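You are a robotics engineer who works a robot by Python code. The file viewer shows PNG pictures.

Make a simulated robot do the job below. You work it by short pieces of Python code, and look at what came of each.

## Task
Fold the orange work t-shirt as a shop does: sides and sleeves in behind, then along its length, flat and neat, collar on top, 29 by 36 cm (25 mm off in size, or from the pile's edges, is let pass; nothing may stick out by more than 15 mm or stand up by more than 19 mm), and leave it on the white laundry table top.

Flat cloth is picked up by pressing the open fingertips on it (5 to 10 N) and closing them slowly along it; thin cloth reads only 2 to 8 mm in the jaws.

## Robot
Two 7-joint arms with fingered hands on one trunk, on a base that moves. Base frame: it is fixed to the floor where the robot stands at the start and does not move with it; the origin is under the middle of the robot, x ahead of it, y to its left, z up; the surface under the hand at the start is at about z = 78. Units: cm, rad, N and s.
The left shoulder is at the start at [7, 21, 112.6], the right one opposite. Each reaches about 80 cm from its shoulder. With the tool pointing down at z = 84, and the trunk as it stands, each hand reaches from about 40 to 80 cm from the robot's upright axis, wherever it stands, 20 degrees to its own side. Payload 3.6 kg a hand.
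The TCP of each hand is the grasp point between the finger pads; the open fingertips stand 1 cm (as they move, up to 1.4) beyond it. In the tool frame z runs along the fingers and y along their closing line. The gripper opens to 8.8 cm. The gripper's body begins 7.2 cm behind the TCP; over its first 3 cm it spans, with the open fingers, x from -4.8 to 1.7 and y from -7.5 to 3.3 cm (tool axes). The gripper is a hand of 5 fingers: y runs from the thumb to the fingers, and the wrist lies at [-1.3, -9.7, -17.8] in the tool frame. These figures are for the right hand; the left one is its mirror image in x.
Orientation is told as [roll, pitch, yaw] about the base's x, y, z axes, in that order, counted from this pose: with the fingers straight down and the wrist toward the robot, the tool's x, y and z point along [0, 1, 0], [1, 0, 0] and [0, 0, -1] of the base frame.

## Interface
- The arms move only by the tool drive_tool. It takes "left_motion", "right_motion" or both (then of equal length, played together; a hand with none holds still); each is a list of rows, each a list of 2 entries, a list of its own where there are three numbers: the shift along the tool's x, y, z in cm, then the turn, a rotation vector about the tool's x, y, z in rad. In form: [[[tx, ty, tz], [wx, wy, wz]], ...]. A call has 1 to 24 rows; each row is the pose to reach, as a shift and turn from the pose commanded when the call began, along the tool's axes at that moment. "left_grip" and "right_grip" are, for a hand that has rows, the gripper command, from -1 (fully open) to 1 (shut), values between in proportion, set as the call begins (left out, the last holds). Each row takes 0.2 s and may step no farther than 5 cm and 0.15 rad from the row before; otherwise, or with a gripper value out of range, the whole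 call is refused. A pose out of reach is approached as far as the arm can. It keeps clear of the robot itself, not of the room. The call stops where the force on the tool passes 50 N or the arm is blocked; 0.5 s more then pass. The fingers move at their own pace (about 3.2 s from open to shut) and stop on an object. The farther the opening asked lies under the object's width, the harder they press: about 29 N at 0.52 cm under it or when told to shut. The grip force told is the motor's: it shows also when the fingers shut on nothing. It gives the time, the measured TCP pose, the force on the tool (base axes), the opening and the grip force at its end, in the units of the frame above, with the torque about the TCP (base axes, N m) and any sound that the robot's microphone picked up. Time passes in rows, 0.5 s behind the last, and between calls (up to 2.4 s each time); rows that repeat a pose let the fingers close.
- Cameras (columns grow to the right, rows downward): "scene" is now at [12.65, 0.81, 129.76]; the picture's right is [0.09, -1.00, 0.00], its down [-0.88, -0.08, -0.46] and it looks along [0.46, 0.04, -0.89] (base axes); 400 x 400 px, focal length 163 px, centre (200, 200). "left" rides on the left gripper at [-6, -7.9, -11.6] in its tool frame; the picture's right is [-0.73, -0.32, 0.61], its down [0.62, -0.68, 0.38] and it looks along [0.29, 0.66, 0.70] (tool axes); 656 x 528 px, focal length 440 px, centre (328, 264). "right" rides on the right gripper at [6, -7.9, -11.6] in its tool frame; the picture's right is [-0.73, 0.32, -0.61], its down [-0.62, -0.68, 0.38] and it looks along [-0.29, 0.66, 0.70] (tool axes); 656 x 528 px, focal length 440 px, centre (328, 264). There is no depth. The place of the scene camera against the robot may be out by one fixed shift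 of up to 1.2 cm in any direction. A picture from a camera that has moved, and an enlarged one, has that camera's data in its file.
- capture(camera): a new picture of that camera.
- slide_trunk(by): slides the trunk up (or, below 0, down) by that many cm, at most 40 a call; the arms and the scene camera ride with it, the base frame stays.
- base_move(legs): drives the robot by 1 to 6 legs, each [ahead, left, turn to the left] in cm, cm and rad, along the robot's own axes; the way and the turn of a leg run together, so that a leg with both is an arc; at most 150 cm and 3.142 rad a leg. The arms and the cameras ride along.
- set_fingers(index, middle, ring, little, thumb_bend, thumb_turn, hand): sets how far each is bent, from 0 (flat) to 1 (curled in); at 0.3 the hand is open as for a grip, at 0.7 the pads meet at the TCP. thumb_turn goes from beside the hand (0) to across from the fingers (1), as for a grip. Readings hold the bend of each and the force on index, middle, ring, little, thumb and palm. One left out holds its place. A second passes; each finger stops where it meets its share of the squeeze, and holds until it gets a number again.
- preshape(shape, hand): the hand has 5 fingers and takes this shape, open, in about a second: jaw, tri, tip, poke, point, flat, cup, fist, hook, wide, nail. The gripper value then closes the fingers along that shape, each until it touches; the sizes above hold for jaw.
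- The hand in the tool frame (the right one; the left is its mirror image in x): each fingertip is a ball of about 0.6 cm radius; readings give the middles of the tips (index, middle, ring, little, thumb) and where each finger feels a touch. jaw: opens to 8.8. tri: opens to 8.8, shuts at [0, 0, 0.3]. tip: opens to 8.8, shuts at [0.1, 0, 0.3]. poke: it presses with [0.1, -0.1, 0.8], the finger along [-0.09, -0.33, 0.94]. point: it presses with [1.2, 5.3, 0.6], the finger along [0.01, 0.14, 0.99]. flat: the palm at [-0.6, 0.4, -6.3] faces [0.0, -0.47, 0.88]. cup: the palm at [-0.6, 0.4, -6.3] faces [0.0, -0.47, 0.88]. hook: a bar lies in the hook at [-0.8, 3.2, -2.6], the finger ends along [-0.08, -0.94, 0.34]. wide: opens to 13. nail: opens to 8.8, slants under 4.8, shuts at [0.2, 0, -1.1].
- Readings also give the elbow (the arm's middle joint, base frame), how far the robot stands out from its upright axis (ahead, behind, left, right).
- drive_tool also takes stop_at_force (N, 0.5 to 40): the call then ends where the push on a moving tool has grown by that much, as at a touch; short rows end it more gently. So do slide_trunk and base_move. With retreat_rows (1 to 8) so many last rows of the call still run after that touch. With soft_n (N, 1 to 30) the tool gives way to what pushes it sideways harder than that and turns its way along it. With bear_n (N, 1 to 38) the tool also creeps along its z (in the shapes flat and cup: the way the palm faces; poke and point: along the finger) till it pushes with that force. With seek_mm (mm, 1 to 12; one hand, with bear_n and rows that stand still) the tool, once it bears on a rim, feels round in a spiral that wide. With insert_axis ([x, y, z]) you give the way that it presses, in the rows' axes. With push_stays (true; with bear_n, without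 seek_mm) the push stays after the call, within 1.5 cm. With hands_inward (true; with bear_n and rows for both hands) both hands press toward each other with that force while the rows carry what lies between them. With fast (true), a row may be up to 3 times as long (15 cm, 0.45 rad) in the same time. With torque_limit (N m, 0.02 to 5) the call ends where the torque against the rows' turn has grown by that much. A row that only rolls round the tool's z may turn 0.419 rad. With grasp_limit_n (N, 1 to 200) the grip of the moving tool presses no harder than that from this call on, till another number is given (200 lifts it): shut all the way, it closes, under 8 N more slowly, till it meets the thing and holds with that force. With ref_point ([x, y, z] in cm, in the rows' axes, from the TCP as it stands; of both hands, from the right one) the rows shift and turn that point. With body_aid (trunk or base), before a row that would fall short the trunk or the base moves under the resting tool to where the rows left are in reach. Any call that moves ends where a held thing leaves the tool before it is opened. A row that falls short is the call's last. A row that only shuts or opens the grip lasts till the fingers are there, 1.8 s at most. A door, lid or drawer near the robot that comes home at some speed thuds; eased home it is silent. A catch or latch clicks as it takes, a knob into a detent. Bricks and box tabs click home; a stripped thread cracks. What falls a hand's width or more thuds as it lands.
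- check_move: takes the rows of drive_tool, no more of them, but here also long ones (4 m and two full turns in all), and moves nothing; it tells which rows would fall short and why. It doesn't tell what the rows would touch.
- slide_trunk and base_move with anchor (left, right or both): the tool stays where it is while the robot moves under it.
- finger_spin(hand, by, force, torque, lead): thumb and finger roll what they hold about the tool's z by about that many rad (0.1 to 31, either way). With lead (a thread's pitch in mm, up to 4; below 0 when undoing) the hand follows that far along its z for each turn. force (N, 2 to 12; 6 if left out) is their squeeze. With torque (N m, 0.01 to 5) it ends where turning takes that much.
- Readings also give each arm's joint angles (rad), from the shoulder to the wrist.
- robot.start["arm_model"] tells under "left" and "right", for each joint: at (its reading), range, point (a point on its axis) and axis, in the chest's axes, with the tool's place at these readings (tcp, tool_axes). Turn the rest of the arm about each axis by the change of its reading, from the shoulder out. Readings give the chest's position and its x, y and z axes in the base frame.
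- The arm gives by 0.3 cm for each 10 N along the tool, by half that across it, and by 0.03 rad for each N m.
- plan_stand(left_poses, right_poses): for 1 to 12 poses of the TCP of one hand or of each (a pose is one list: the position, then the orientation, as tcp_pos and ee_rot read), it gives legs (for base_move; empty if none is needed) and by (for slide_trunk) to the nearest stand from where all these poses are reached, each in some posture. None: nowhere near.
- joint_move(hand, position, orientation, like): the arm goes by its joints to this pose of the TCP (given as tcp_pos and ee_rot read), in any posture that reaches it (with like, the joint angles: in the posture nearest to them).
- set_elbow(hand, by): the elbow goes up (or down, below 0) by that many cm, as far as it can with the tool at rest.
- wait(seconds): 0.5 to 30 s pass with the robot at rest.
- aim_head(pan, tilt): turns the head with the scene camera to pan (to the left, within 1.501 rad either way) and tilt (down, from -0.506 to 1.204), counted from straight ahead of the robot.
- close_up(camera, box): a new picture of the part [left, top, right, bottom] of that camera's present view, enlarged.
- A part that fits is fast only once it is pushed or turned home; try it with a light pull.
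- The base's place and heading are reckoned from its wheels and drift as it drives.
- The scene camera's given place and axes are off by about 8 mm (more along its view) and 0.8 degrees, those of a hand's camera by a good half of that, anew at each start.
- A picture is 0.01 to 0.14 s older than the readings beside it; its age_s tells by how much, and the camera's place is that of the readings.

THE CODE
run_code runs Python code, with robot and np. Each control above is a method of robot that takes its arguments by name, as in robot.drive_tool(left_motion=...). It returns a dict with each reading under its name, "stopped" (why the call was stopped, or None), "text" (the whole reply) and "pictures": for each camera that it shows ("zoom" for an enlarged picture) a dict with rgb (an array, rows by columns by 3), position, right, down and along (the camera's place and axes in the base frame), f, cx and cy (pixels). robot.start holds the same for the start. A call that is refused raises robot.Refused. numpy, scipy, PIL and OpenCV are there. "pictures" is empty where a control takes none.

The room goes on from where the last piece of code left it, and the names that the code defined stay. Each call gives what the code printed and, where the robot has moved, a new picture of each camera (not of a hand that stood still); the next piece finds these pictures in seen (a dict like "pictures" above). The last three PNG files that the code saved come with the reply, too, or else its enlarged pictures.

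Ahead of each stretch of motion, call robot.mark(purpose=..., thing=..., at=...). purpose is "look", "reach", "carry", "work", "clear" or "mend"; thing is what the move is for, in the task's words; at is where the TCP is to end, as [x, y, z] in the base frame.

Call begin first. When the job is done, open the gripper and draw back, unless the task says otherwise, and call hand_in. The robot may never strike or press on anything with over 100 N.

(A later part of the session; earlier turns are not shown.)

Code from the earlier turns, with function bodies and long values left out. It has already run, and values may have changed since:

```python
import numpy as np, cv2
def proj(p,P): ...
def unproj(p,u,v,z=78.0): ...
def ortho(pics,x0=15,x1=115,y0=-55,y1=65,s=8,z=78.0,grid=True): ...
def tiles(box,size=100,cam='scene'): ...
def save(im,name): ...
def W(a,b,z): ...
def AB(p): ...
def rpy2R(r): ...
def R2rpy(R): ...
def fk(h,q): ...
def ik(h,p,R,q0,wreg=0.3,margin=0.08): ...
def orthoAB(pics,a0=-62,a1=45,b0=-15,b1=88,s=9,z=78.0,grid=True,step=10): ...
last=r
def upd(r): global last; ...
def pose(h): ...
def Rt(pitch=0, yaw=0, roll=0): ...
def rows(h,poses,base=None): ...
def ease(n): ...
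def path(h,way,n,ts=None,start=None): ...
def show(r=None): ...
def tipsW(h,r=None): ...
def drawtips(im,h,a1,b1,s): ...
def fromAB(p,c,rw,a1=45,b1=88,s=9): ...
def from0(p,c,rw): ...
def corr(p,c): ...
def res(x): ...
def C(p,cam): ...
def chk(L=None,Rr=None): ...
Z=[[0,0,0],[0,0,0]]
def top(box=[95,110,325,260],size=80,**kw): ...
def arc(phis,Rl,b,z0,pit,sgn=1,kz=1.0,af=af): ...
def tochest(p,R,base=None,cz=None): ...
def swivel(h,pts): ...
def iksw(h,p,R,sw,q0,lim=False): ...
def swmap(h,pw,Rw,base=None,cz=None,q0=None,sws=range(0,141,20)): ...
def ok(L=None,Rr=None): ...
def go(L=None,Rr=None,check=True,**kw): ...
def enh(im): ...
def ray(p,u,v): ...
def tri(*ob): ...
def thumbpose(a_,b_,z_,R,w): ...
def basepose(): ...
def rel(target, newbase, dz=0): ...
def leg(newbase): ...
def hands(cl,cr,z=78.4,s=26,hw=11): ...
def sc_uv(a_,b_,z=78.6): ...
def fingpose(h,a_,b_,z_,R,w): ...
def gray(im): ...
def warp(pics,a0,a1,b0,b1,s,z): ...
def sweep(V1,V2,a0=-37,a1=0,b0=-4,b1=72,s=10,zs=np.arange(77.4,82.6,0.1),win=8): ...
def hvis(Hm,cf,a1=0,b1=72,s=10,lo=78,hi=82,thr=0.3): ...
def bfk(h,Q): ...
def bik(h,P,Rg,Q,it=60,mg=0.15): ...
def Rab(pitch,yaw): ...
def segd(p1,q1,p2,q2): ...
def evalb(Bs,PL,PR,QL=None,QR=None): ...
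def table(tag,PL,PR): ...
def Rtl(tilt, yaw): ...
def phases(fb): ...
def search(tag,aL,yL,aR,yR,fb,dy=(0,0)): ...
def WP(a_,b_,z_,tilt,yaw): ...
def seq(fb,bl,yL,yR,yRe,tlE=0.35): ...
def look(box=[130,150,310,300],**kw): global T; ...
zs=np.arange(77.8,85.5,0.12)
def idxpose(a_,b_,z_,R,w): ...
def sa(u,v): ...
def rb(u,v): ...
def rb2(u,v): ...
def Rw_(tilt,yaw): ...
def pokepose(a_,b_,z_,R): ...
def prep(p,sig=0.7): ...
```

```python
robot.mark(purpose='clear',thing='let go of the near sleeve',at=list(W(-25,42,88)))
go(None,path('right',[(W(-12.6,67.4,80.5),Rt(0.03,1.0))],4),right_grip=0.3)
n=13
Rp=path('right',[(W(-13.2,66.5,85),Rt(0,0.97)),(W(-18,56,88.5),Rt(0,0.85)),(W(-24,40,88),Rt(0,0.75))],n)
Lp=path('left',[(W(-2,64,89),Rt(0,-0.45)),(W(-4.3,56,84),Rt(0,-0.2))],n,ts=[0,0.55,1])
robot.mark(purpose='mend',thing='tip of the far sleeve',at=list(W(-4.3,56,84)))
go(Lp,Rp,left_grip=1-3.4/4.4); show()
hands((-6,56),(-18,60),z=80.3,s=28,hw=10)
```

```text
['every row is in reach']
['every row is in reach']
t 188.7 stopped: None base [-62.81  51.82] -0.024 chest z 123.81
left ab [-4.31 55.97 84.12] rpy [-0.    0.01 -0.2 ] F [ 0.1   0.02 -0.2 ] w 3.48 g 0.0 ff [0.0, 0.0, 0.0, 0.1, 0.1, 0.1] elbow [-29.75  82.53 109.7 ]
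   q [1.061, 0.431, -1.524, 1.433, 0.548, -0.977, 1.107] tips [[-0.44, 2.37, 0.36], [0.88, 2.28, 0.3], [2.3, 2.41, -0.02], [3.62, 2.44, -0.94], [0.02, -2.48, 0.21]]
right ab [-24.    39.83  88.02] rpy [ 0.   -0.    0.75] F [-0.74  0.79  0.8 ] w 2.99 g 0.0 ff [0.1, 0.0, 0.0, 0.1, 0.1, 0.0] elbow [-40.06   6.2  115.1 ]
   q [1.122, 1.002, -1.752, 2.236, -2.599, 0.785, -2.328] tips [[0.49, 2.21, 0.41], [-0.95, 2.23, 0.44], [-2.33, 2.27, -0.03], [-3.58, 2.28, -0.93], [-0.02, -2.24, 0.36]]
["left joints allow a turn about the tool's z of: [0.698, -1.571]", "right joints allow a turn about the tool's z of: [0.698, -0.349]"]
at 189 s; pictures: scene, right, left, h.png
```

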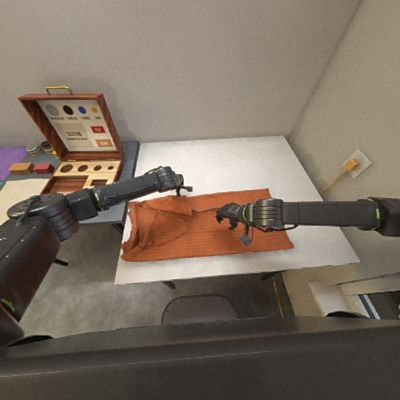

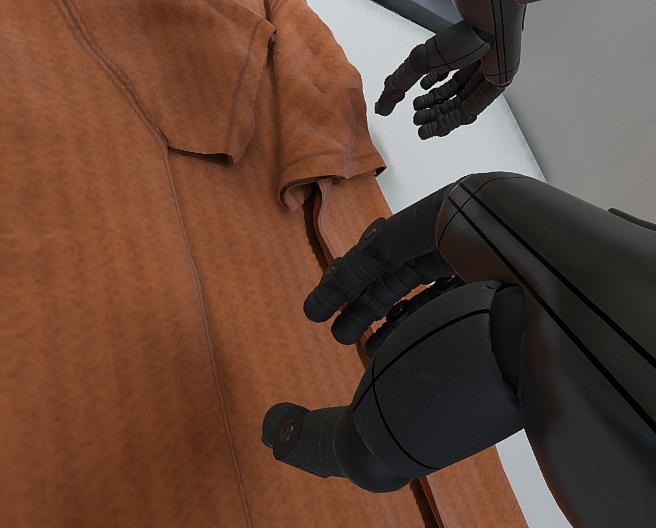

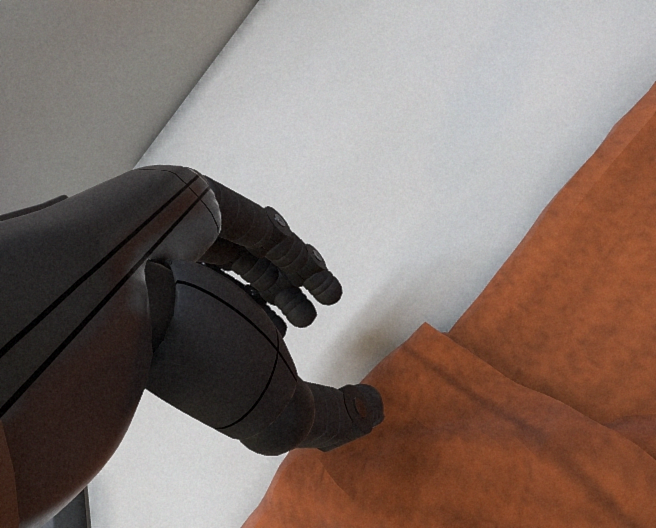

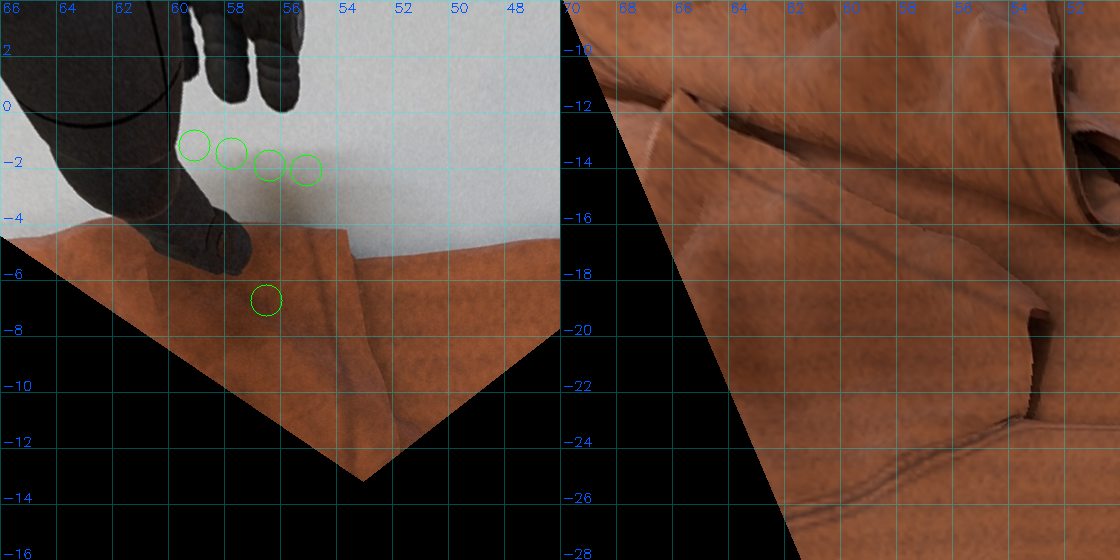

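```python
robot.mark(purpose='mend',thing='tip of the far sleeve',at=list(W(-4.6,55.7,80.2)))
go(path('left',[(W(-4.6,55.7,80.2),Rt(0,-0.15))],4))
r=upd(robot.drive_tool(left_motion=[Z]*6,left_grip=1,grasp_limit_n=10)); show()
robot.mark(purpose='mend',thing='draw the far sleeve flat across the back',at=list(W(-7.5,56.8,85.5)))
go(path('left',[(W(-5.3,55.9,83),Rt(0,-0.2)),(W(-7.5,56.8,85.5),Rt(0,-0.35))],5)); show()
```

```text
['every row is in reach']
t 193.1 stopped: None base [-62.81  51.82] -0.024 chest z 123.81
left ab [-4.54 55.73 80.22] rpy [ 0.   -0.01 -0.15] F [-0.26  0.36  0.1 ] w 0.0 g 10.4 ff [0.1, 0.0, 0.1, 0.0, 0.0, 0.0] elbow [-30.51  80.99 107.6 ]
   q [0.984, 0.379, -1.524, 1.335, 0.442, -0.937, 1.176] tips [[-0.4, 0.26, 0.43], [0.84, -0.03, 0.35], [2.28, -0.17, 0.06], [3.62, 0.01, -1.04], [0.1, -0.74, 0.26]]
right ab [-24.    39.83  88.02] rpy [ 0.   -0.    0.75] F [-1.12  0.62  0.4 ] w 2.99 g 0.0 ff [0.0, 0.0, 0.0, 0.0, 0.0, 0.0] elbow [-40.06   6.2  115.1 ]
   q [1.122, 1.002, -1.752, 2.234, -2.597, 0.785, -2.328] tips [[0.49, 2.21, 0.41], [-0.95, 2.23, 0.44], [-2.33, 2.27, -0.03], [-3.58, 2.28, -0.93], [-0.02, -2.24, 0.36]]
["left joints allow a turn about the tool's z of: [0.524, -1.396]"]
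['every row is in reach']
t 194.6 stopped: None base [-62.81  51.82] -0.024 chest z 123.75
left ab [-7.49 56.79 85.44] rpy [ 0.   -0.   -0.35] F [ 0.2   0.03 -0.6 ] w 0.0 g 9.8 ff [0.0, 0.2, 0.0, 0.0, 0.0, 0.0] elbow [-30.7   85.82 110.6 ]
   q [1.075, 0.546, -1.55, 1.618, 0.572, -0.951, 1.023] tips [[-0.4, 0.26, 0.43], [0.84, -0.03, 0.35], [2.28, -0.17, 0.06], [3.62, 0.01, -1.04], [0.1, -0.74, 0.26]]
right ab [-24.    39.85  88.02] rpy [ 0.   -0.    0.75] F [-1.3   0.49  0.9 ] w 2.99 g 0.1 ff [0.0, 0.0, 0.0, 0.1, 0.1, 0.1] elbow [-40.06   6.2  115.1 ]
   q [1.124, 1.002, -1.752, 2.236, -2.595, 0.785, -2.328] tips [[0.49, 2.21, 0.41], [-0.95, 2.23, 0.44], [-2.33, 2.27, -0.03], [-3.58, 2.28, -0.93], [-0.02, -2.24, 0.36]]
["left joints allow a turn about the tool's z of: [0.524, -1.92]"]
at 195 s; pictures: scene, left
```

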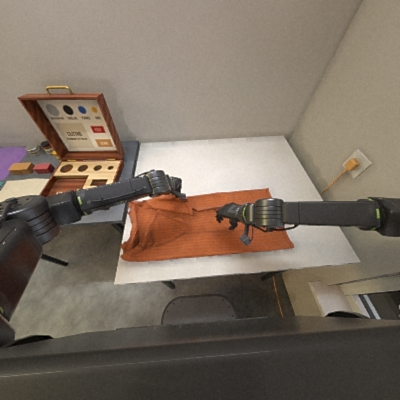

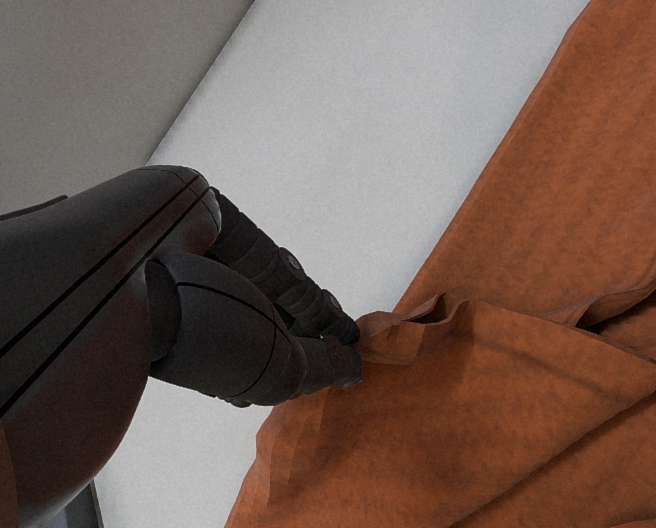

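```python
robot.mark(purpose='mend',thing='draw the far sleeve flat across the back',at=list(W(-23.6,66,81.2)))
go(path('left',[(W(-13.3,59.5,89),Rt(0,-0.55)),(W(-20,63.5,86.3),Rt(0,-0.8)),(W(-23.6,66,81.3),Rt(-0.1,-0.95))],11)); show()
look([90,150,330,290],b0=5,b1=88,s=12,z=78.9)
```

```text
['every row is in reach']
t 198.0 stopped: None base [-62.81  51.82] -0.024 chest z 123.77
left ab [-23.62  65.96  81.38] rpy [-0.   -0.09 -0.95] F [ 0.18  0.13 -0.3 ] w 0.0 g 9.8 ff [0.0, 0.0, 0.0, 0.0, 0.1, 0.0] elbow [-41.27  98.15 113.11]
   q [0.929, 1.07, -1.73, 2.026, 0.536, -0.401, 0.517] tips [[-0.4, 0.26, 0.43], [1.01, -0.32, 0.28], [2.28, -0.17, 0.06], [3.62, 0.01, -1.04], [0.08, -0.63, 0.29]]
right ab [-24.01  39.9   87.98] rpy [ 0.   -0.    0.75] F [-1.38  0.99  0.6 ] w 2.99 g 0.1 ff [0.1, 0.1, 0.1, 0.1, 0.0, 0.0] elbow [-40.06   6.2  115.1 ]
   q [1.122, 1.0, -1.752, 2.232, -2.597, 0.784, -2.328] tips [[0.49, 2.21, 0.41], [-0.95, 2.23, 0.44], [-2.33, 2.27, -0.03], [-3.58, 2.28, -0.93], [-0.02, -2.24, 0.36]]
["left joints allow a turn about the tool's z of: [0.349, -1.222]"]
at 198 s; pictures: scene, left, o.png
```

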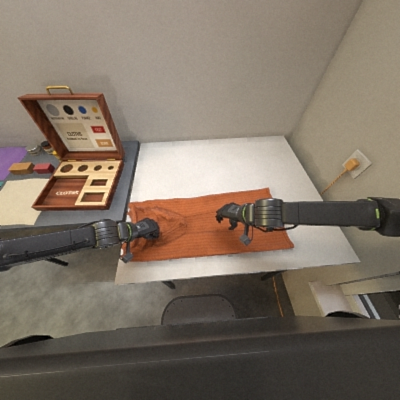

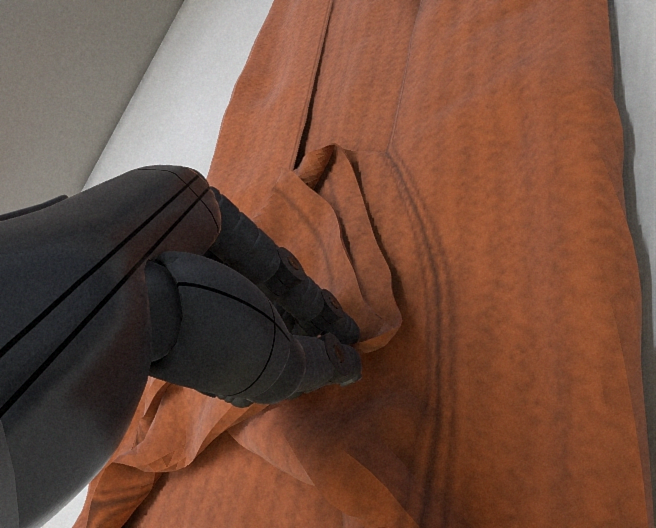

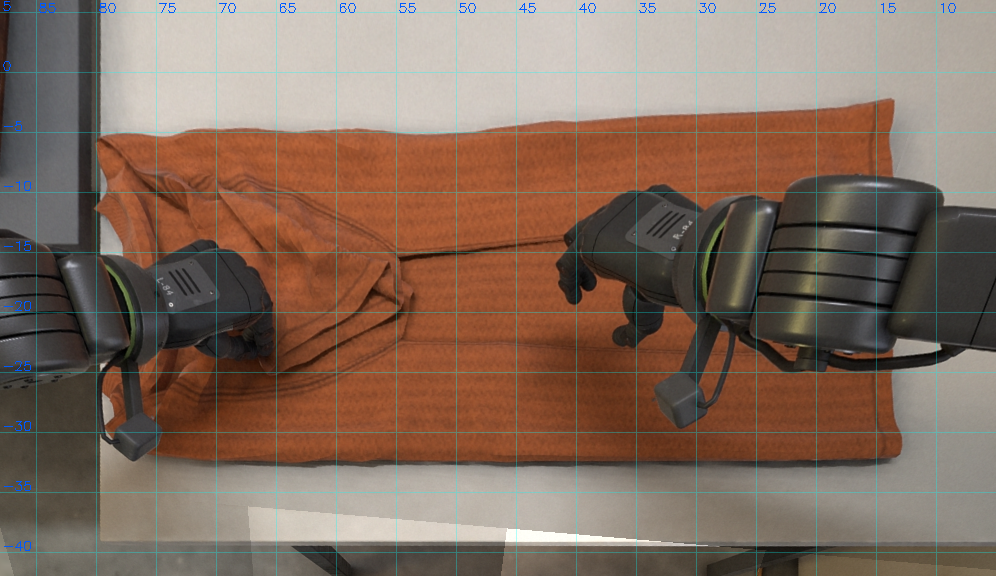

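```python
robot.mark(purpose='clear',thing='let go of the far sleeve',at=list(W(-22,68,89)))
go(path('left',[(W(-24.2,66.6,81.0),Rt(-0.1,-0.95))],4),None,left_grip=0.3)
go(path('left',[(W(-24.6,67,84),Rt(-0.05,-0.95)),(W(-23,70,90),Rt(0,-0.9))],5)); show()
look([90,150,330,290],b0=45,b1=85,a0=-38,a1=2,s=22,z=79.3)
a=C(robot.close_up(camera='scene',box=[120,185,205,270])['pictures']['zoom'],'scene')
b=C(robot.close_up(camera='right',box=[60,0,400,240])['pictures']['zoom'],'right')
save(np.hstack([cv2.resize(enh(a['rgb']),(800,800),interpolation=cv2.INTER_CUBIC),cv2.resize(enh(b['rgb']),(994,800),interpolation=cv2.INTER_CUBIC)]),'z.png')
```

```text
['every row is in reach']
['every row is in reach']
t 200.8 stopped: None base [-62.81  51.82] -0.024 chest z 123.72
left ab [-23.02  70.06  90.04] rpy [ 0.  -0.  -0.9] F [ 0.08 -0.49 -0.1 ] w 3.04 g 0.1 ff [0.0, 0.0, 0.0, 0.0, 0.0, 0.0] elbow [-43.34 100.85 119.2 ]
   q [1.248, 1.251, -1.805, 2.218, 0.944, -0.581, 0.307] tips [[-0.54, 2.22, 0.17], [0.92, 2.27, 0.41], [2.26, 2.29, 0.12], [3.6, 2.34, -1.01], [-0.02, -2.21, 0.39]]
right ab [-24.01  39.91  87.98] rpy [ 0.   -0.    0.75] F [-1.38  0.99  0.3 ] w 2.99 g 0.0 ff [0.0, 0.1, 0.0, 0.1, 0.1, 0.1] elbow [-40.06   6.2  115.1 ]
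   q [1.124, 1.0, -1.752, 2.234, -2.595, 0.785, -2.33] tips [[0.49, 2.21, 0.41], [-0.95, 2.23, 0.44], [-2.33, 2.27, -0.03], [-3.58, 2.28, -0.93], [-0.02, -2.24, 0.36]]
["left joints allow a turn about the tool's z of: [3.491, -1.047]"]
at 201 s; pictures: scene, left, o.png, z.png
```

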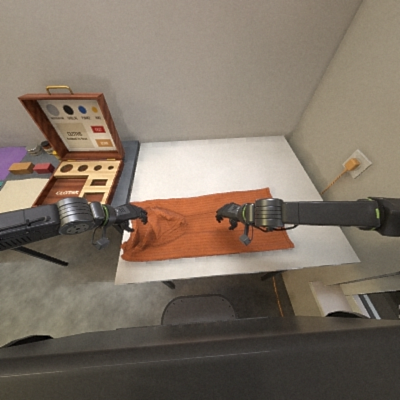

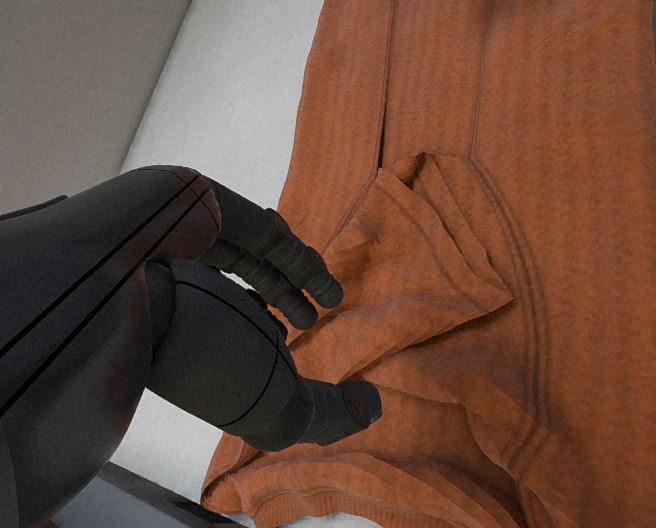

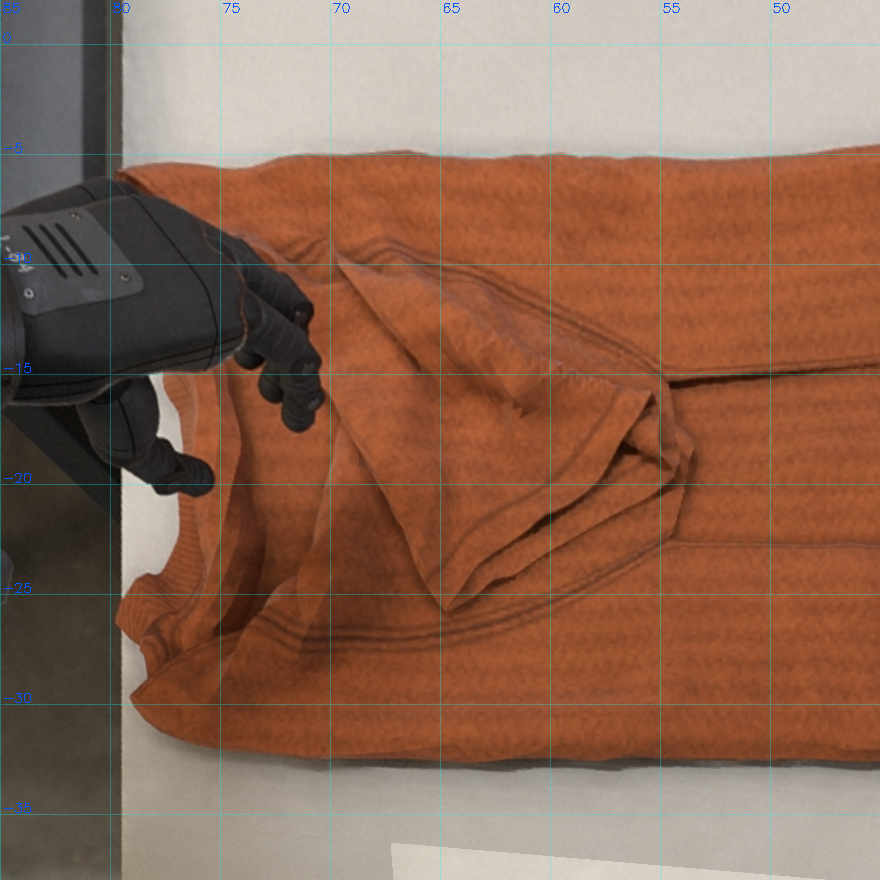

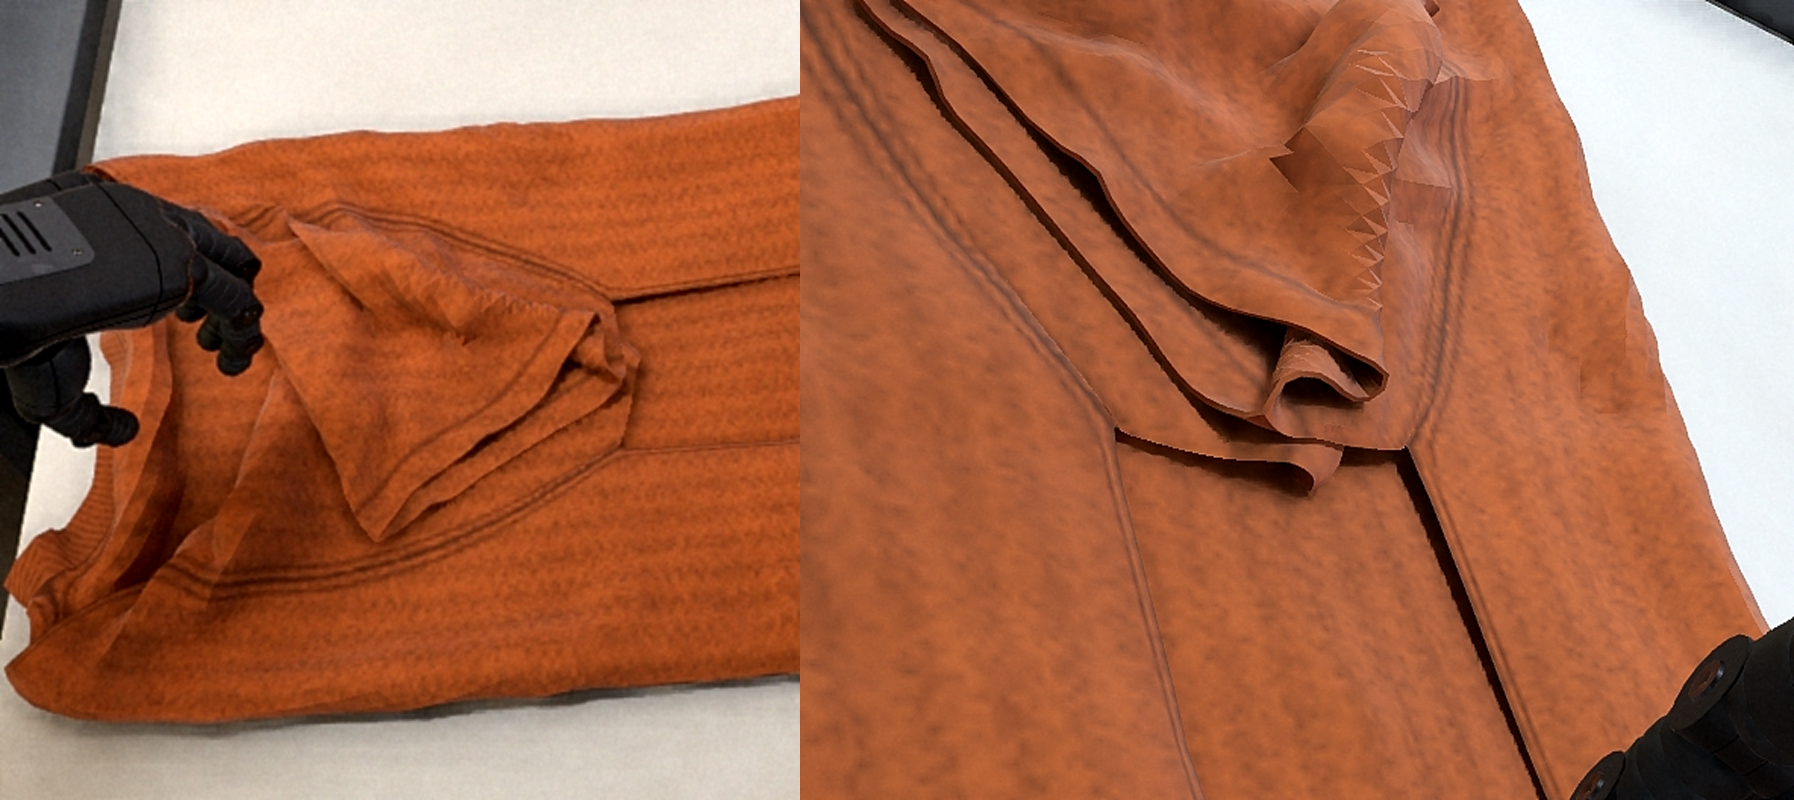

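```python
Ts=[C(p,'scene') for p in tiles([120,185,250,265],67)]
Lc=C(robot.capture(camera='left')['pictures']['left'],'left'); Rc_=C(robot.capture(camera='right')['pictures']['right'],'right')
H1,c1=sweep(Ts,[Lc],b0=38,b1=82,zs=zs,win=6); H2,c2=sweep(Ts,[Rc_],b0=38,b1=82,zs=zs,win=6)
save(cv2.resize(np.hstack([hvis(H1,c1,b1=82,hi=83),hvis(H2,c2,b1=82,hi=83)]),None,fx=1.7,fy=1.7),'hm.png')
sc=C(seen['scene'],'scene')
print('pleat end',tri((sc,*sc_uv(-15.8,55.3,79.3)),(Lc,380,168),(b,(1385-800)/994*656,378/800*528)))
print('tip',tri((sc,*sc_uv(-25.8,64.7,79.3)),(Lc,513,298)))
```

```text
pleat end (array([-16.43,  55.29,  80.55]), [0.09, 0.09, 0.06])
tip (array([-25.63,  64.74,  79.1 ]), [0.09, 0.09])
at 201 s; pictures: hm.png
```

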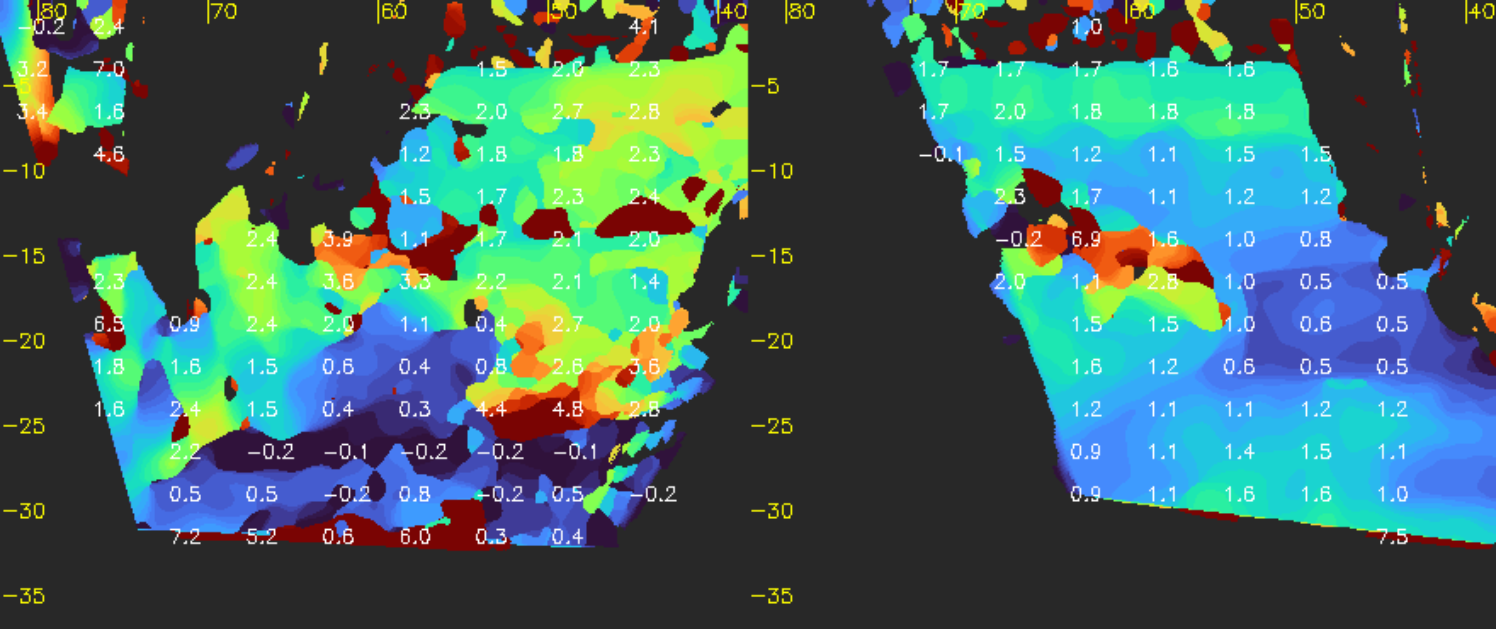

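```python
nb=(-60.5,44,-0.3)
Lt=rel((W(-5.7,17,84.5),Rt(0,-1.1)),nb); Rtg=rel((W(-29.8,16.5,84.5),Rt(0,0.95)),nb)
print(AB(Lt[0]),AB(Rtg[0]))
n=13
Lp=path('left',[Lt],n); Rp=path('right',[Rtg],n)
tl=[(W(-5.7,17,79.3),Rt(0,-1.1)),(W(-5.7,16,106),Rt(0,-1.05)),(W(-5.7,38,109),Rt(0,-1.05))]
tr=[(W(-29.8,16.5,79.3),Rt(0,0.95)),(W(-29.8,16,106),Rt(0,0.9)),(W(-29.8,38,109),Rt(0,0.9))]
print(ok(Lp+[rel(p,nb) for p in tl],Rp+[rel(p,nb) for p in tr]))
```

```text
[-2.72 40.77 84.5 ] [-25.78  33.72  84.5 ]
['right hand would fall short: row 15, 16 (row 15: joint 3, 7 at its end (1 is at the shoulder); short by 21.2 cm and 0.035 rad; another posture of the arm reaches the last pose; with body_aid the robot looks for a place from which the rows are in reach)']
False
at 201 s; pictures: scene
```

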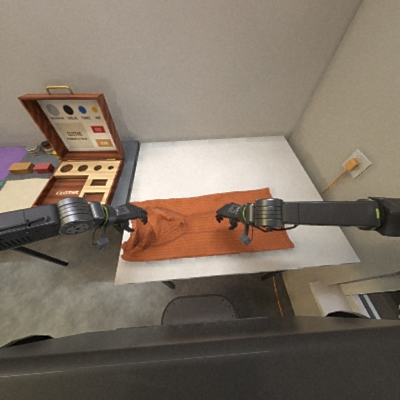

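```python
show()
print(basepose())
look([90,150,330,290],b0=5,b1=88,s=12,z=78.9)
```

```text
t 200.8 stopped: None base [-62.81  51.82] -0.024 chest z 123.72
left ab [-23.02  70.06  90.04] rpy [ 0.  -0.  -0.9] F [ 0.08 -0.49 -0.1 ] w 3.04 g 0.1 ff [0.0, 0.0, 0.0, 0.0, 0.0, 0.0] elbow [-43.34 100.85 119.2 ]
   q [1.248, 1.251, -1.805, 2.218, 0.944, -0.581, 0.307] tips [[-0.54, 2.22, 0.17], [0.92, 2.27, 0.41], [2.26, 2.29, 0.12], [3.6, 2.34, -1.01], [-0.02, -2.21, 0.39]]
right ab [-24.01  39.91  87.98] rpy [ 0.   -0.    0.75] F [-1.38  0.99  0.3 ] w 2.99 g 0.0 ff [0.0, 0.1, 0.0, 0.1, 0.1, 0.1] elbow [-40.06   6.2  115.1 ]
   q [1.124, 1.0, -1.752, 2.234, -2.595, 0.785, -2.33] tips [[0.49, 2.21, 0.41], [-0.95, 2.23, 0.44], [-2.33, 2.27, -0.03], [-3.58, 2.28, -0.93], [-0.02, -2.24, 0.36]]
["left joints allow a turn about the tool's z of: [3.491, -1.047]"]
[-62.81  51.82  -0.02]
at 201 s; pictures: o.png
```

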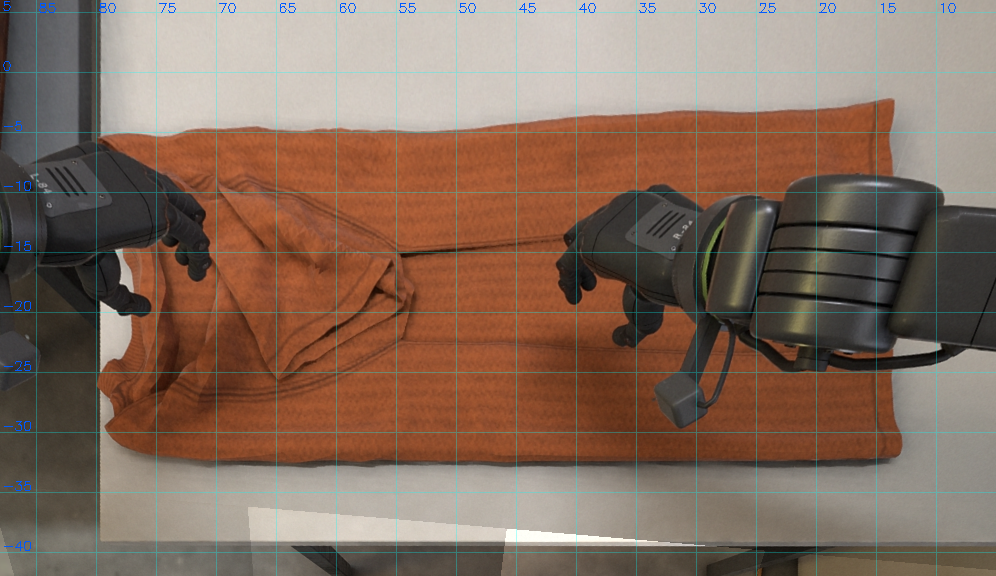

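```python
print(last['text'])
print(robot.start['chest position'], [ (k,robot.start[k]) for k in robot.start if 'trunk' in k])
print(nb, AB(Lt[0]),AB(Rtg[0]))
```

```text
time_s: 200.8
left_tcp_pos: [44.49, 44.19, 90.04]
left_ee_rot: [0.0, -0.004, -1.066]
left_wrist_force: [0.0, -0.5, -0.1]
left_moment: [0.03, -0.01, 0.01]
left_gripper_width: 3.04
left_grasp_force: 0.1
left_shape: jaw
left_bend: [0.56, 0.55, 0.56, 0.56, 0.57, 1.0]
left_finger forces: [0.0, 0.0, 0.0, 0.0, 0.0, 0.0]
left_fingertips: [[-0.54, 2.22, 0.17], [0.92, 2.27, 0.41], [2.26, 2.29, 0.12], [3.6, 2.34, -1.01], [-0.02, -2.21, 0.39]]
left_joint angles: [1.248, 1.251, -1.805, 2.218, 0.944, -0.581, 0.307]
left_elbow: [29.5, 77.9, 119.2]
right_tcp_pos: [38.56, 14.61, 87.98]
right_ee_rot: [0.002, -0.004, 0.583]
right_wrist_force: [-1.2, 1.2, 0.3]
right_moment: [-0.15, -0.12, -0.11]
right_gripper_width: 2.99
right_grasp_force: 0.0
right_shape: jaw
right_bend: [0.55, 0.56, 0.56, 0.56, 0.56, 1.0]
right_finger forces: [0.0, 0.1, 0.0, 0.1, 0.1, 0.1]
right_fingertips: [[0.49, 2.21, 0.41], [-0.95, 2.23, 0.44], [-2.33, 2.27, -0.03], [-3.58, 2.28, -0.93], [-0.02, -2.24, 0.36]]
right_joint angles: [1.124, 1.0, -1.752, 2.234, -2.595, 0.785, -2.33]
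right_elbow: [17.2, -16.0, 115.1]
left joints allow a turn about the tool's z of: [3.491, -1.047]
trunk travel left (down, up): [-77.3, 16.7]
robot x, y, heading: [2.25, 32.73, -0.189]
stands out: [45.0, 27.0, 56.0, 52.0]
chest position: [2.46, 32.95, 123.72]
chest axes: [[0.9826, -0.186, -0.0021], [0.186, 0.9826, -0.0003], [0.0021, -0.0001, 1.0]]
head pan, tilt: [-0.052, 0.979]
[0.21, 0.15, 112.62] [('trunk travel left (down, up)', [-66.2, 27.8])]
(-60.5, 44, -0.3) [-2.72 40.77 84.5 ] [-25.78  33.72  84.5 ]
at 201 s; pictures: none, as the robot has not moved
```

```python
def P_(a,b,z,yaw,pitch=0): return (W(a,b,z),Rt(pitch,yaw))
def test(h,ws,nb,dz=0):
    ps=[rel(w,nb,dz) for w in ws]
    t=[l for l in robot.check_move(**{h+'_motion':rows(h,ps)})['text'].split('\n') if 'fingertips' not in l and l.strip()]
    return t
for nb_ in [(-60.5,44,-0.3),(-62,44,-0.3),(-61,41,-0.25)]:
  for yw in [0.8,0.6,0.4]:
    ws=[P_(-29.8,16.5,84.5,.95),P_(-29.8,16.5,79,.95),P_(-29.8,17,92,(.95+yw)/2),P_(-29.8,20,105,yw),P_(-29.8,32,107,(.95+yw)/2),P_(-29.8,45,106,.95)]
    print(nb_,yw,test('right',ws,nb_))
  ws=[P_(-5.7,17,84.5,-1.1),P_(-5.7,17,79,-1.1),P_(-5.7,17,92,-1.1),P_(-5.7,20,105,-1.1),P_(-6,32,107,-1.1),P_(-6,45,106,-1.1),P_(-6,60,96,-1.1),P_(-6,70,82,-1.1)]
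  print('L',test('left',ws,nb_))
```

```text
(-60.5, 44, -0.3) 0.8 ['right hand would fall short: row 3 (row 3: joint 3, 7 at its end (1 is at the shoulder); short by 1.2 cm and 0.0 rad; another posture of the arm reaches the last pose; with body_aid the robot looks for a place from which the rows are in reach)']
(-60.5, 44, -0.3) 0.6 ['right hand would fall short: row 5 (row 5: joint 4 at its end (1 is at the shoulder); short by 9.2 cm and 0.14 rad; another posture of the arm reaches the last pose; with body_aid the robot looks for a place from which the rows are in reach)']
(-60.5, 44, -0.3) 0.4 ['right hand would fall short: row 4, 5, 6 (row 4: joint 4 at its end (1 is at the shoulder); short by 3.4 cm and 0.07 rad; another posture of the arm reaches the last pose; with body_aid the robot looks for a place from which the rows are in reach)']
L ['every row is in reach']
(-62, 44, -0.3) 0.8 ['right hand would fall short: row 3, 4 (row 3: joint 3, 7 at its end (1 is at the shoulder); short by 2.2 cm and 0.017 rad; another posture of the arm reaches the last pose; with body_aid the robot looks for a place from which the rows are in reach)']
(-62, 44, -0.3) 0.6 ['every row is in reach']
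(-62, 44, -0.3) 0.4 ['every row is in reach']
L ['every row is in reach']
(-61, 41, -0.25) 0.8 ['every row is in reach']
(-61, 41, -0.25) 0.6 ['right hand would fall short: row 4, 5, 6 (row 4: joint 4 at its end (1 is at the shoulder); short by 3.4 cm and 0.052 rad; another posture of the arm reaches the last pose; with body_aid the robot looks for a place from which the rows are in reach)']
(-61, 41, -0.25) 0.4 ['right hand would fall short: row 4, 5, 6 (row 4: joint 4 at its end (1 is at the shoulder); short by 6.7 cm and 0.14 rad; another posture of the arm reaches the last pose; with body_aid the robot looks for a place from which the rows are in reach)']
L ['every row is in reach']
at 201 s; pictures: scene
```

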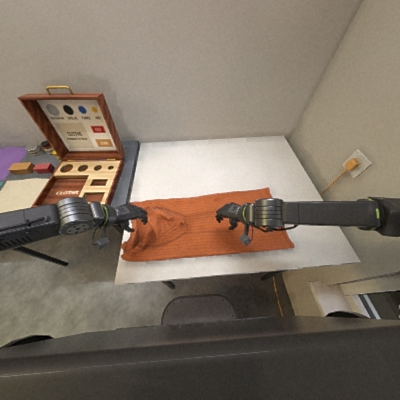

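```python
def test2(h,seq):
    ps=[rel(w,nb_,dz) for w,nb_,dz in seq]
    return [l for l in robot.check_move(**{h+'_motion':rows(h,ps)})['text'].split('\n') if 'fingertips' not in l and l.strip()]
b1=(-61.5,44,-0.3); b2=(-62,52,-0.06)
for dz in (0,8,15):
  seqR=[(P_(-29.8,16.5,84.5,.95),b1,0),(P_(-29.8,16.5,79,.95),b1,0),(P_(-29.8,16.5,79+dz+.1,.95),b1,dz),(P_(-29.8,18,100,.9),b1,dz),(P_(-29.8,23,106,.9),b1,dz),(P_(-29.8,32,108,.9),b1,dz),(P_(-29.8,42,107,.95),b1,dz),
      (P_(-29.8,42,107,.95),b2,dz),(P_(-29.8,55,100,.95),b2,dz),(P_(-29.8,55,100,.95),b2,0),(P_(-29.8,66,88,.95),b2,0),(P_(-29.8,72,82,.95),b2,0)]
  print(dz,'R',test2('right',seqR))
  seqL=[((w[0]+W(24.1,.5,0)-W(0,0,0),Rt(0,-1.1)),n_,d_) for w,n_,d_ in seqR]
  print(dz,'L',test2('left',seqL))
```

```text
0 R ['right hand would fall short: row 4, 5, 8, 9 (row 4: joint 3, 7 at its end (1 is at the shoulder); short by 12.6 cm and 0.017 rad; another posture of the arm reaches the last pose; with body_aid the robot looks for a place from which the rows are in reach)']
0 L ['every row is in reach']
8 R ['right hand would fall short: row 8 (row 8: joint 4 at its end (1 is at the shoulder); short by 3.9 cm and 0.07 rad; another posture of the arm reaches the last pose; with body_aid the robot looks for a place from which the rows are in reach)']
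8 L ['every row is in reach']
15 R ['every row is in reach']
15 L ['every row is in reach']
at 201 s; pictures: scene
```

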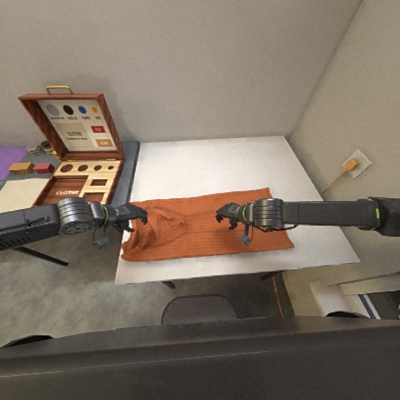

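```python
nb=(-61.5,44,-0.3)
Lt=rel(P_(-5.9,17.3,84.5,-1.1),nb); Rtg=rel(P_(-29.6,16.8,84.5,.95),nb)
Lp=path('left',[Lt],12); Rp=path('right',[Rtg],12)
robot.mark(purpose='reach',thing='hem corners of the orange t-shirt',at=list(map(float,W(-5.9,17.3,84.5))))
go(Lp,Rp,left_grip=1-3.8/4.4,right_grip=1-3.8/4.4)
upd(robot.base_move(legs=[leg(nb)]))
show()
hands((-7,18),(-28,18),z=78.9)
look([110,130,350,290],b0=5,b1=88,s=12,z=78.9)
```

```text
['every row is in reach']
t 206.4 stopped: None base [-61.69  44.06] -0.305 chest z 123.74
left ab [-6.25 16.62 84.42] rpy [ 0.01  0.   -1.11] F [ 0.08  0.12 -0.5 ] w 3.64 g 0.2 ff [0.0, 0.1, 0.0, 0.0, 0.0, 0.0] elbow [-22.41  50.61 112.3 ]
   q [1.197, -0.005, -1.677, 0.831, 1.251, -0.606, 0.148] tips [[-0.57, 2.55, 0.35], [0.83, 2.51, 0.41], [2.3, 2.42, 0.11], [3.61, 2.64, -0.96], [0.02, -2.48, 0.27]]
right ab [-29.89  16.34  84.42] rpy [-0.01 -0.    0.94] F [-0.81  0.58  0.7 ] w 3.54 g 0.0 ff [0.0, 0.1, 0.1, 0.0, 0.0, 0.0] elbow [-48.45  -6.14 124.1 ]
   q [1.703, 0.895, -2.543, 2.03, -2.079, 0.124, -3.021] tips [[0.45, 2.56, 0.44], [-0.83, 2.55, 0.4], [-2.35, 2.61, 0.05], [-3.6, 2.72, -0.92], [0.0, -2.63, 0.39]]
at 206 s; pictures: scene, right, left, h.png, o.png
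```

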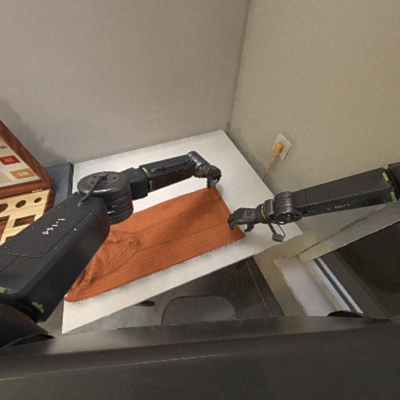

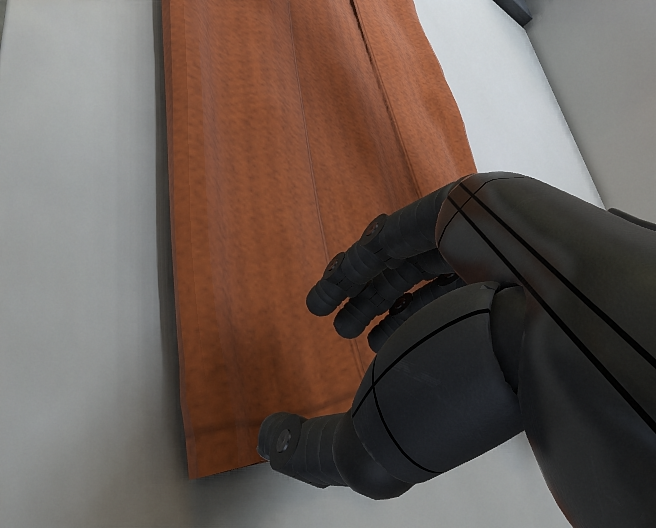

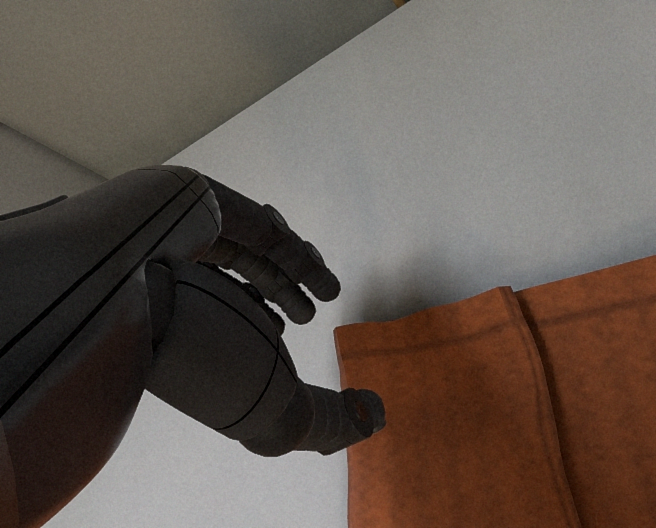

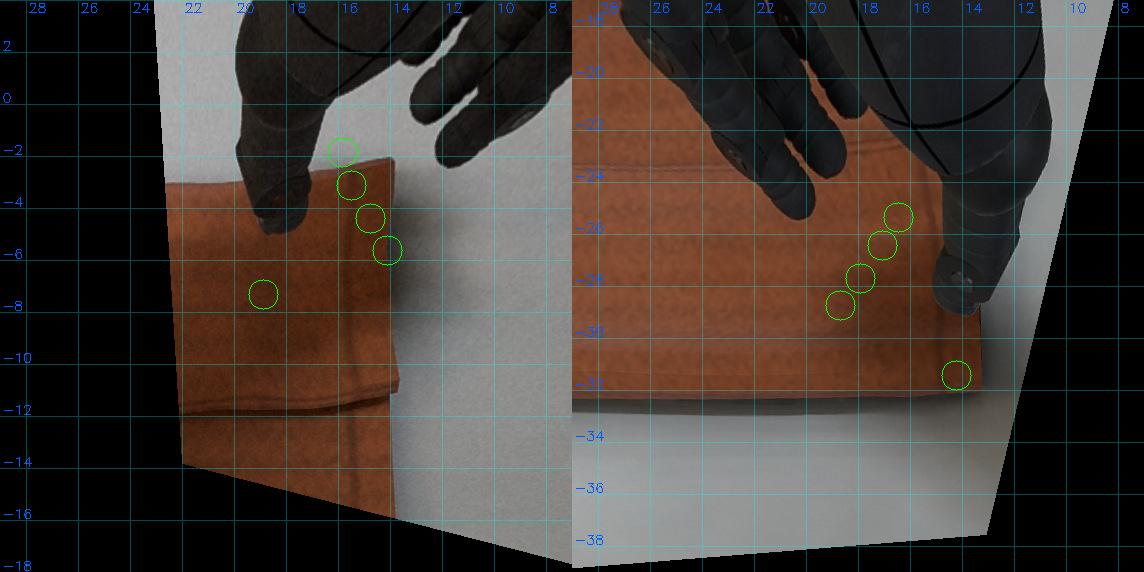

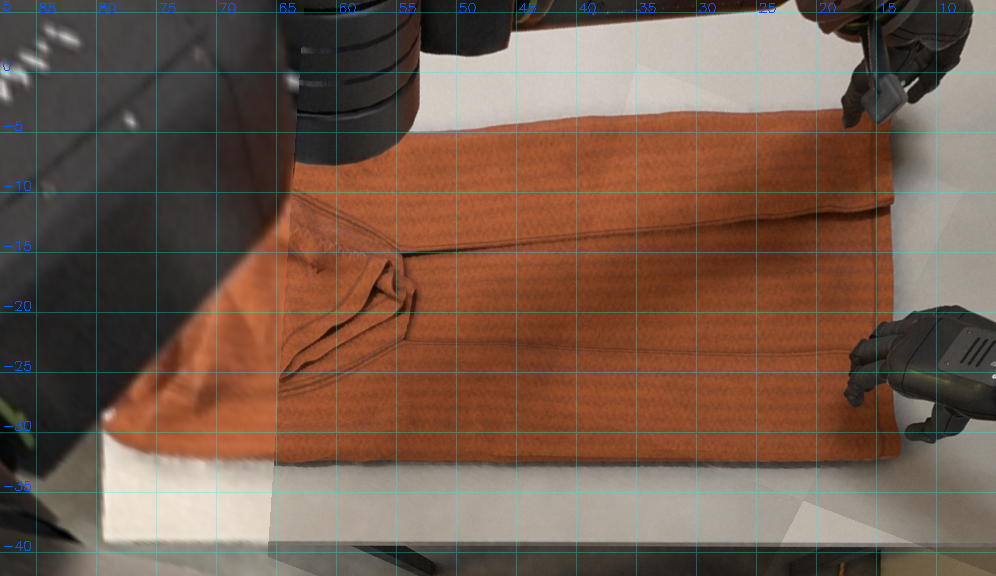

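```python
robot.mark(purpose='reach',thing='hem corners of the orange t-shirt',at=list(map(float,W(-6.3,17.4,79.5))))
go(path('left',[P_(-6.3,17.4,79.9,-1.1)],5),path('right',[P_(-29.2,16.8,79.9,.95)],5))
robot.mark(purpose='work',thing='pinch the hem corners',at=list(map(float,W(-6.3,17.4,79.4))))
upd(robot.drive_tool(left_motion=[Z]*5,right_motion=[Z]*5,bear_n=7)); show()
```

```text
['every row is in reach']
t 210.2 stopped: None base [-61.69  44.06] -0.305 chest z 123.84
left ab [-6.23 17.4  79.35] rpy [ 0.   -0.01 -1.1 ] F [0.2  0.64 6.9 ] w 3.87 g 0.0 ff [0.1, 0.0, 0.1, 0.0, 0.1, 0.1] elbow [-24.83  48.68 109.4 ]
   q [1.08, -0.089, -1.632, 0.602, 1.328, -0.513, -0.061] tips [[-0.57, 2.55, 0.35], [0.91, 2.47, 0.35], [2.3, 2.42, 0.11], [3.61, 2.64, -0.96], [-0.05, -2.63, 0.19]]
right ab [-29.17  17.1   79.39] rpy [-0.    0.    0.95] F [-0.92  0.05  3.4 ] w 3.83 g 0.2 ff [0.0, 0.0, 0.0, 0.0, 0.0, 0.0] elbow [-46.24  -4.76 120.2 ]
   q [1.508, 0.812, -2.463, 1.866, -2.236, 0.07, -2.896] tips [[0.54, 2.52, 0.32], [-0.94, 2.47, 0.32], [-2.35, 2.61, 0.05], [-3.6, 2.72, -0.92], [-0.01, -2.56, 0.21]]
["left joints allow a turn about the tool's z of: [0.0, 0.0]", "right joints allow a turn about the tool's z of: [0.698, 0.0]"]
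at 210 s; pictures: scene, right, left
```

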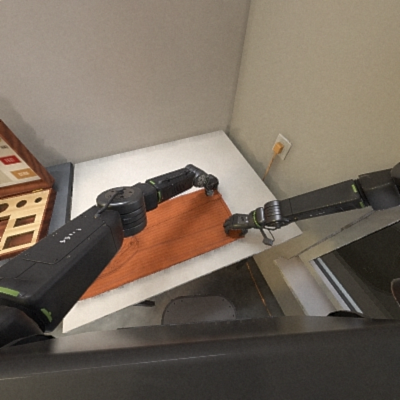

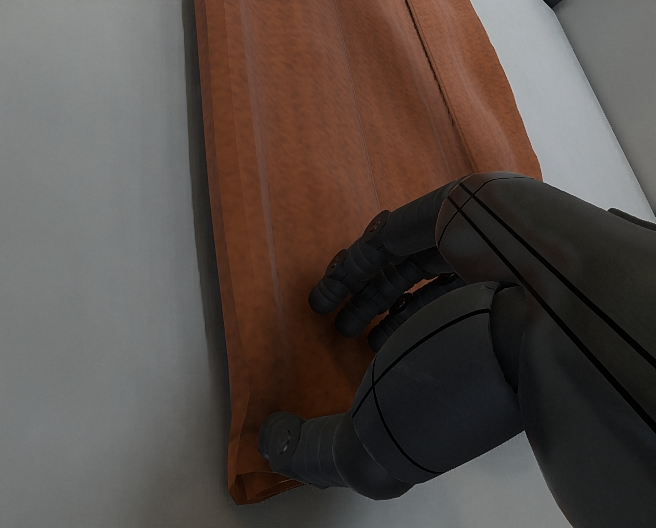

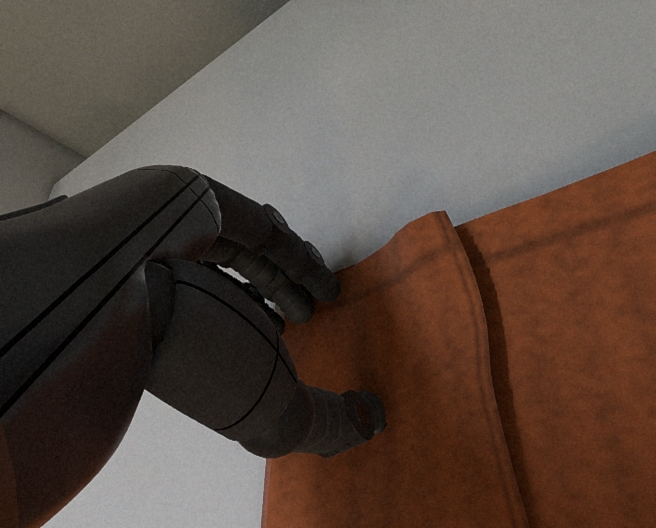

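```python
upd(robot.drive_tool(left_motion=[Z]*3,right_motion=[Z]*3,bear_n=7)); print(last['left_wrist_force'],last['right_wrist_force'])
upd(robot.drive_tool(left_motion=[Z]*9,right_motion=[Z]*9,left_grip=1,right_grip=1,bear_n=7,grasp_limit_n=12)); show()
```

```text
[0.6, 0.5, 7.4] [-1.2, 0.3, 6.5]
t 215.3 stopped: None base [-61.69  44.05] -0.305 chest z 123.84
left ab [-6.31 17.44 79.38] rpy [ 0.  -0.  -1.1] F [-2.6  1.6  6.4] w 0.0 g 11.9 ff [0.0, 0.0, 0.0, 0.0, 0.1, 0.0] elbow [-24.91  48.57 109.4 ]
   q [1.08, -0.091, -1.63, 0.599, 1.328, -0.518, -0.061] tips [[-0.17, 0.1, 0.27], [0.83, 0.11, 0.3], [2.33, -0.11, 0.03], [3.64, 0.1, -1.04], [0.15, -1.1, 0.35]]
right ab [-29.07  17.16  79.27] rpy [-0.    0.    0.95] F [0.67 1.43 6.1 ] w 0.0 g 11.9 ff [0.0, 0.0, 0.0, 0.0, 0.1, 0.0] elbow [-46.14  -4.74 120.  ]
   q [1.503, 0.806, -2.461, 1.857, -2.238, 0.065, -2.896] tips [[0.74, -0.25, 0.21], [-0.87, 0.13, 0.28], [-2.36, -0.06, 0.0], [-3.61, 0.02, -0.98], [0.05, 0.2, 0.18]]
["left joints allow a turn about the tool's z of: [0.0, 0.0]", "right joints allow a turn about the tool's z of: [0.698, 0.0]"]
at 215 s; pictures: scene, right, left
```

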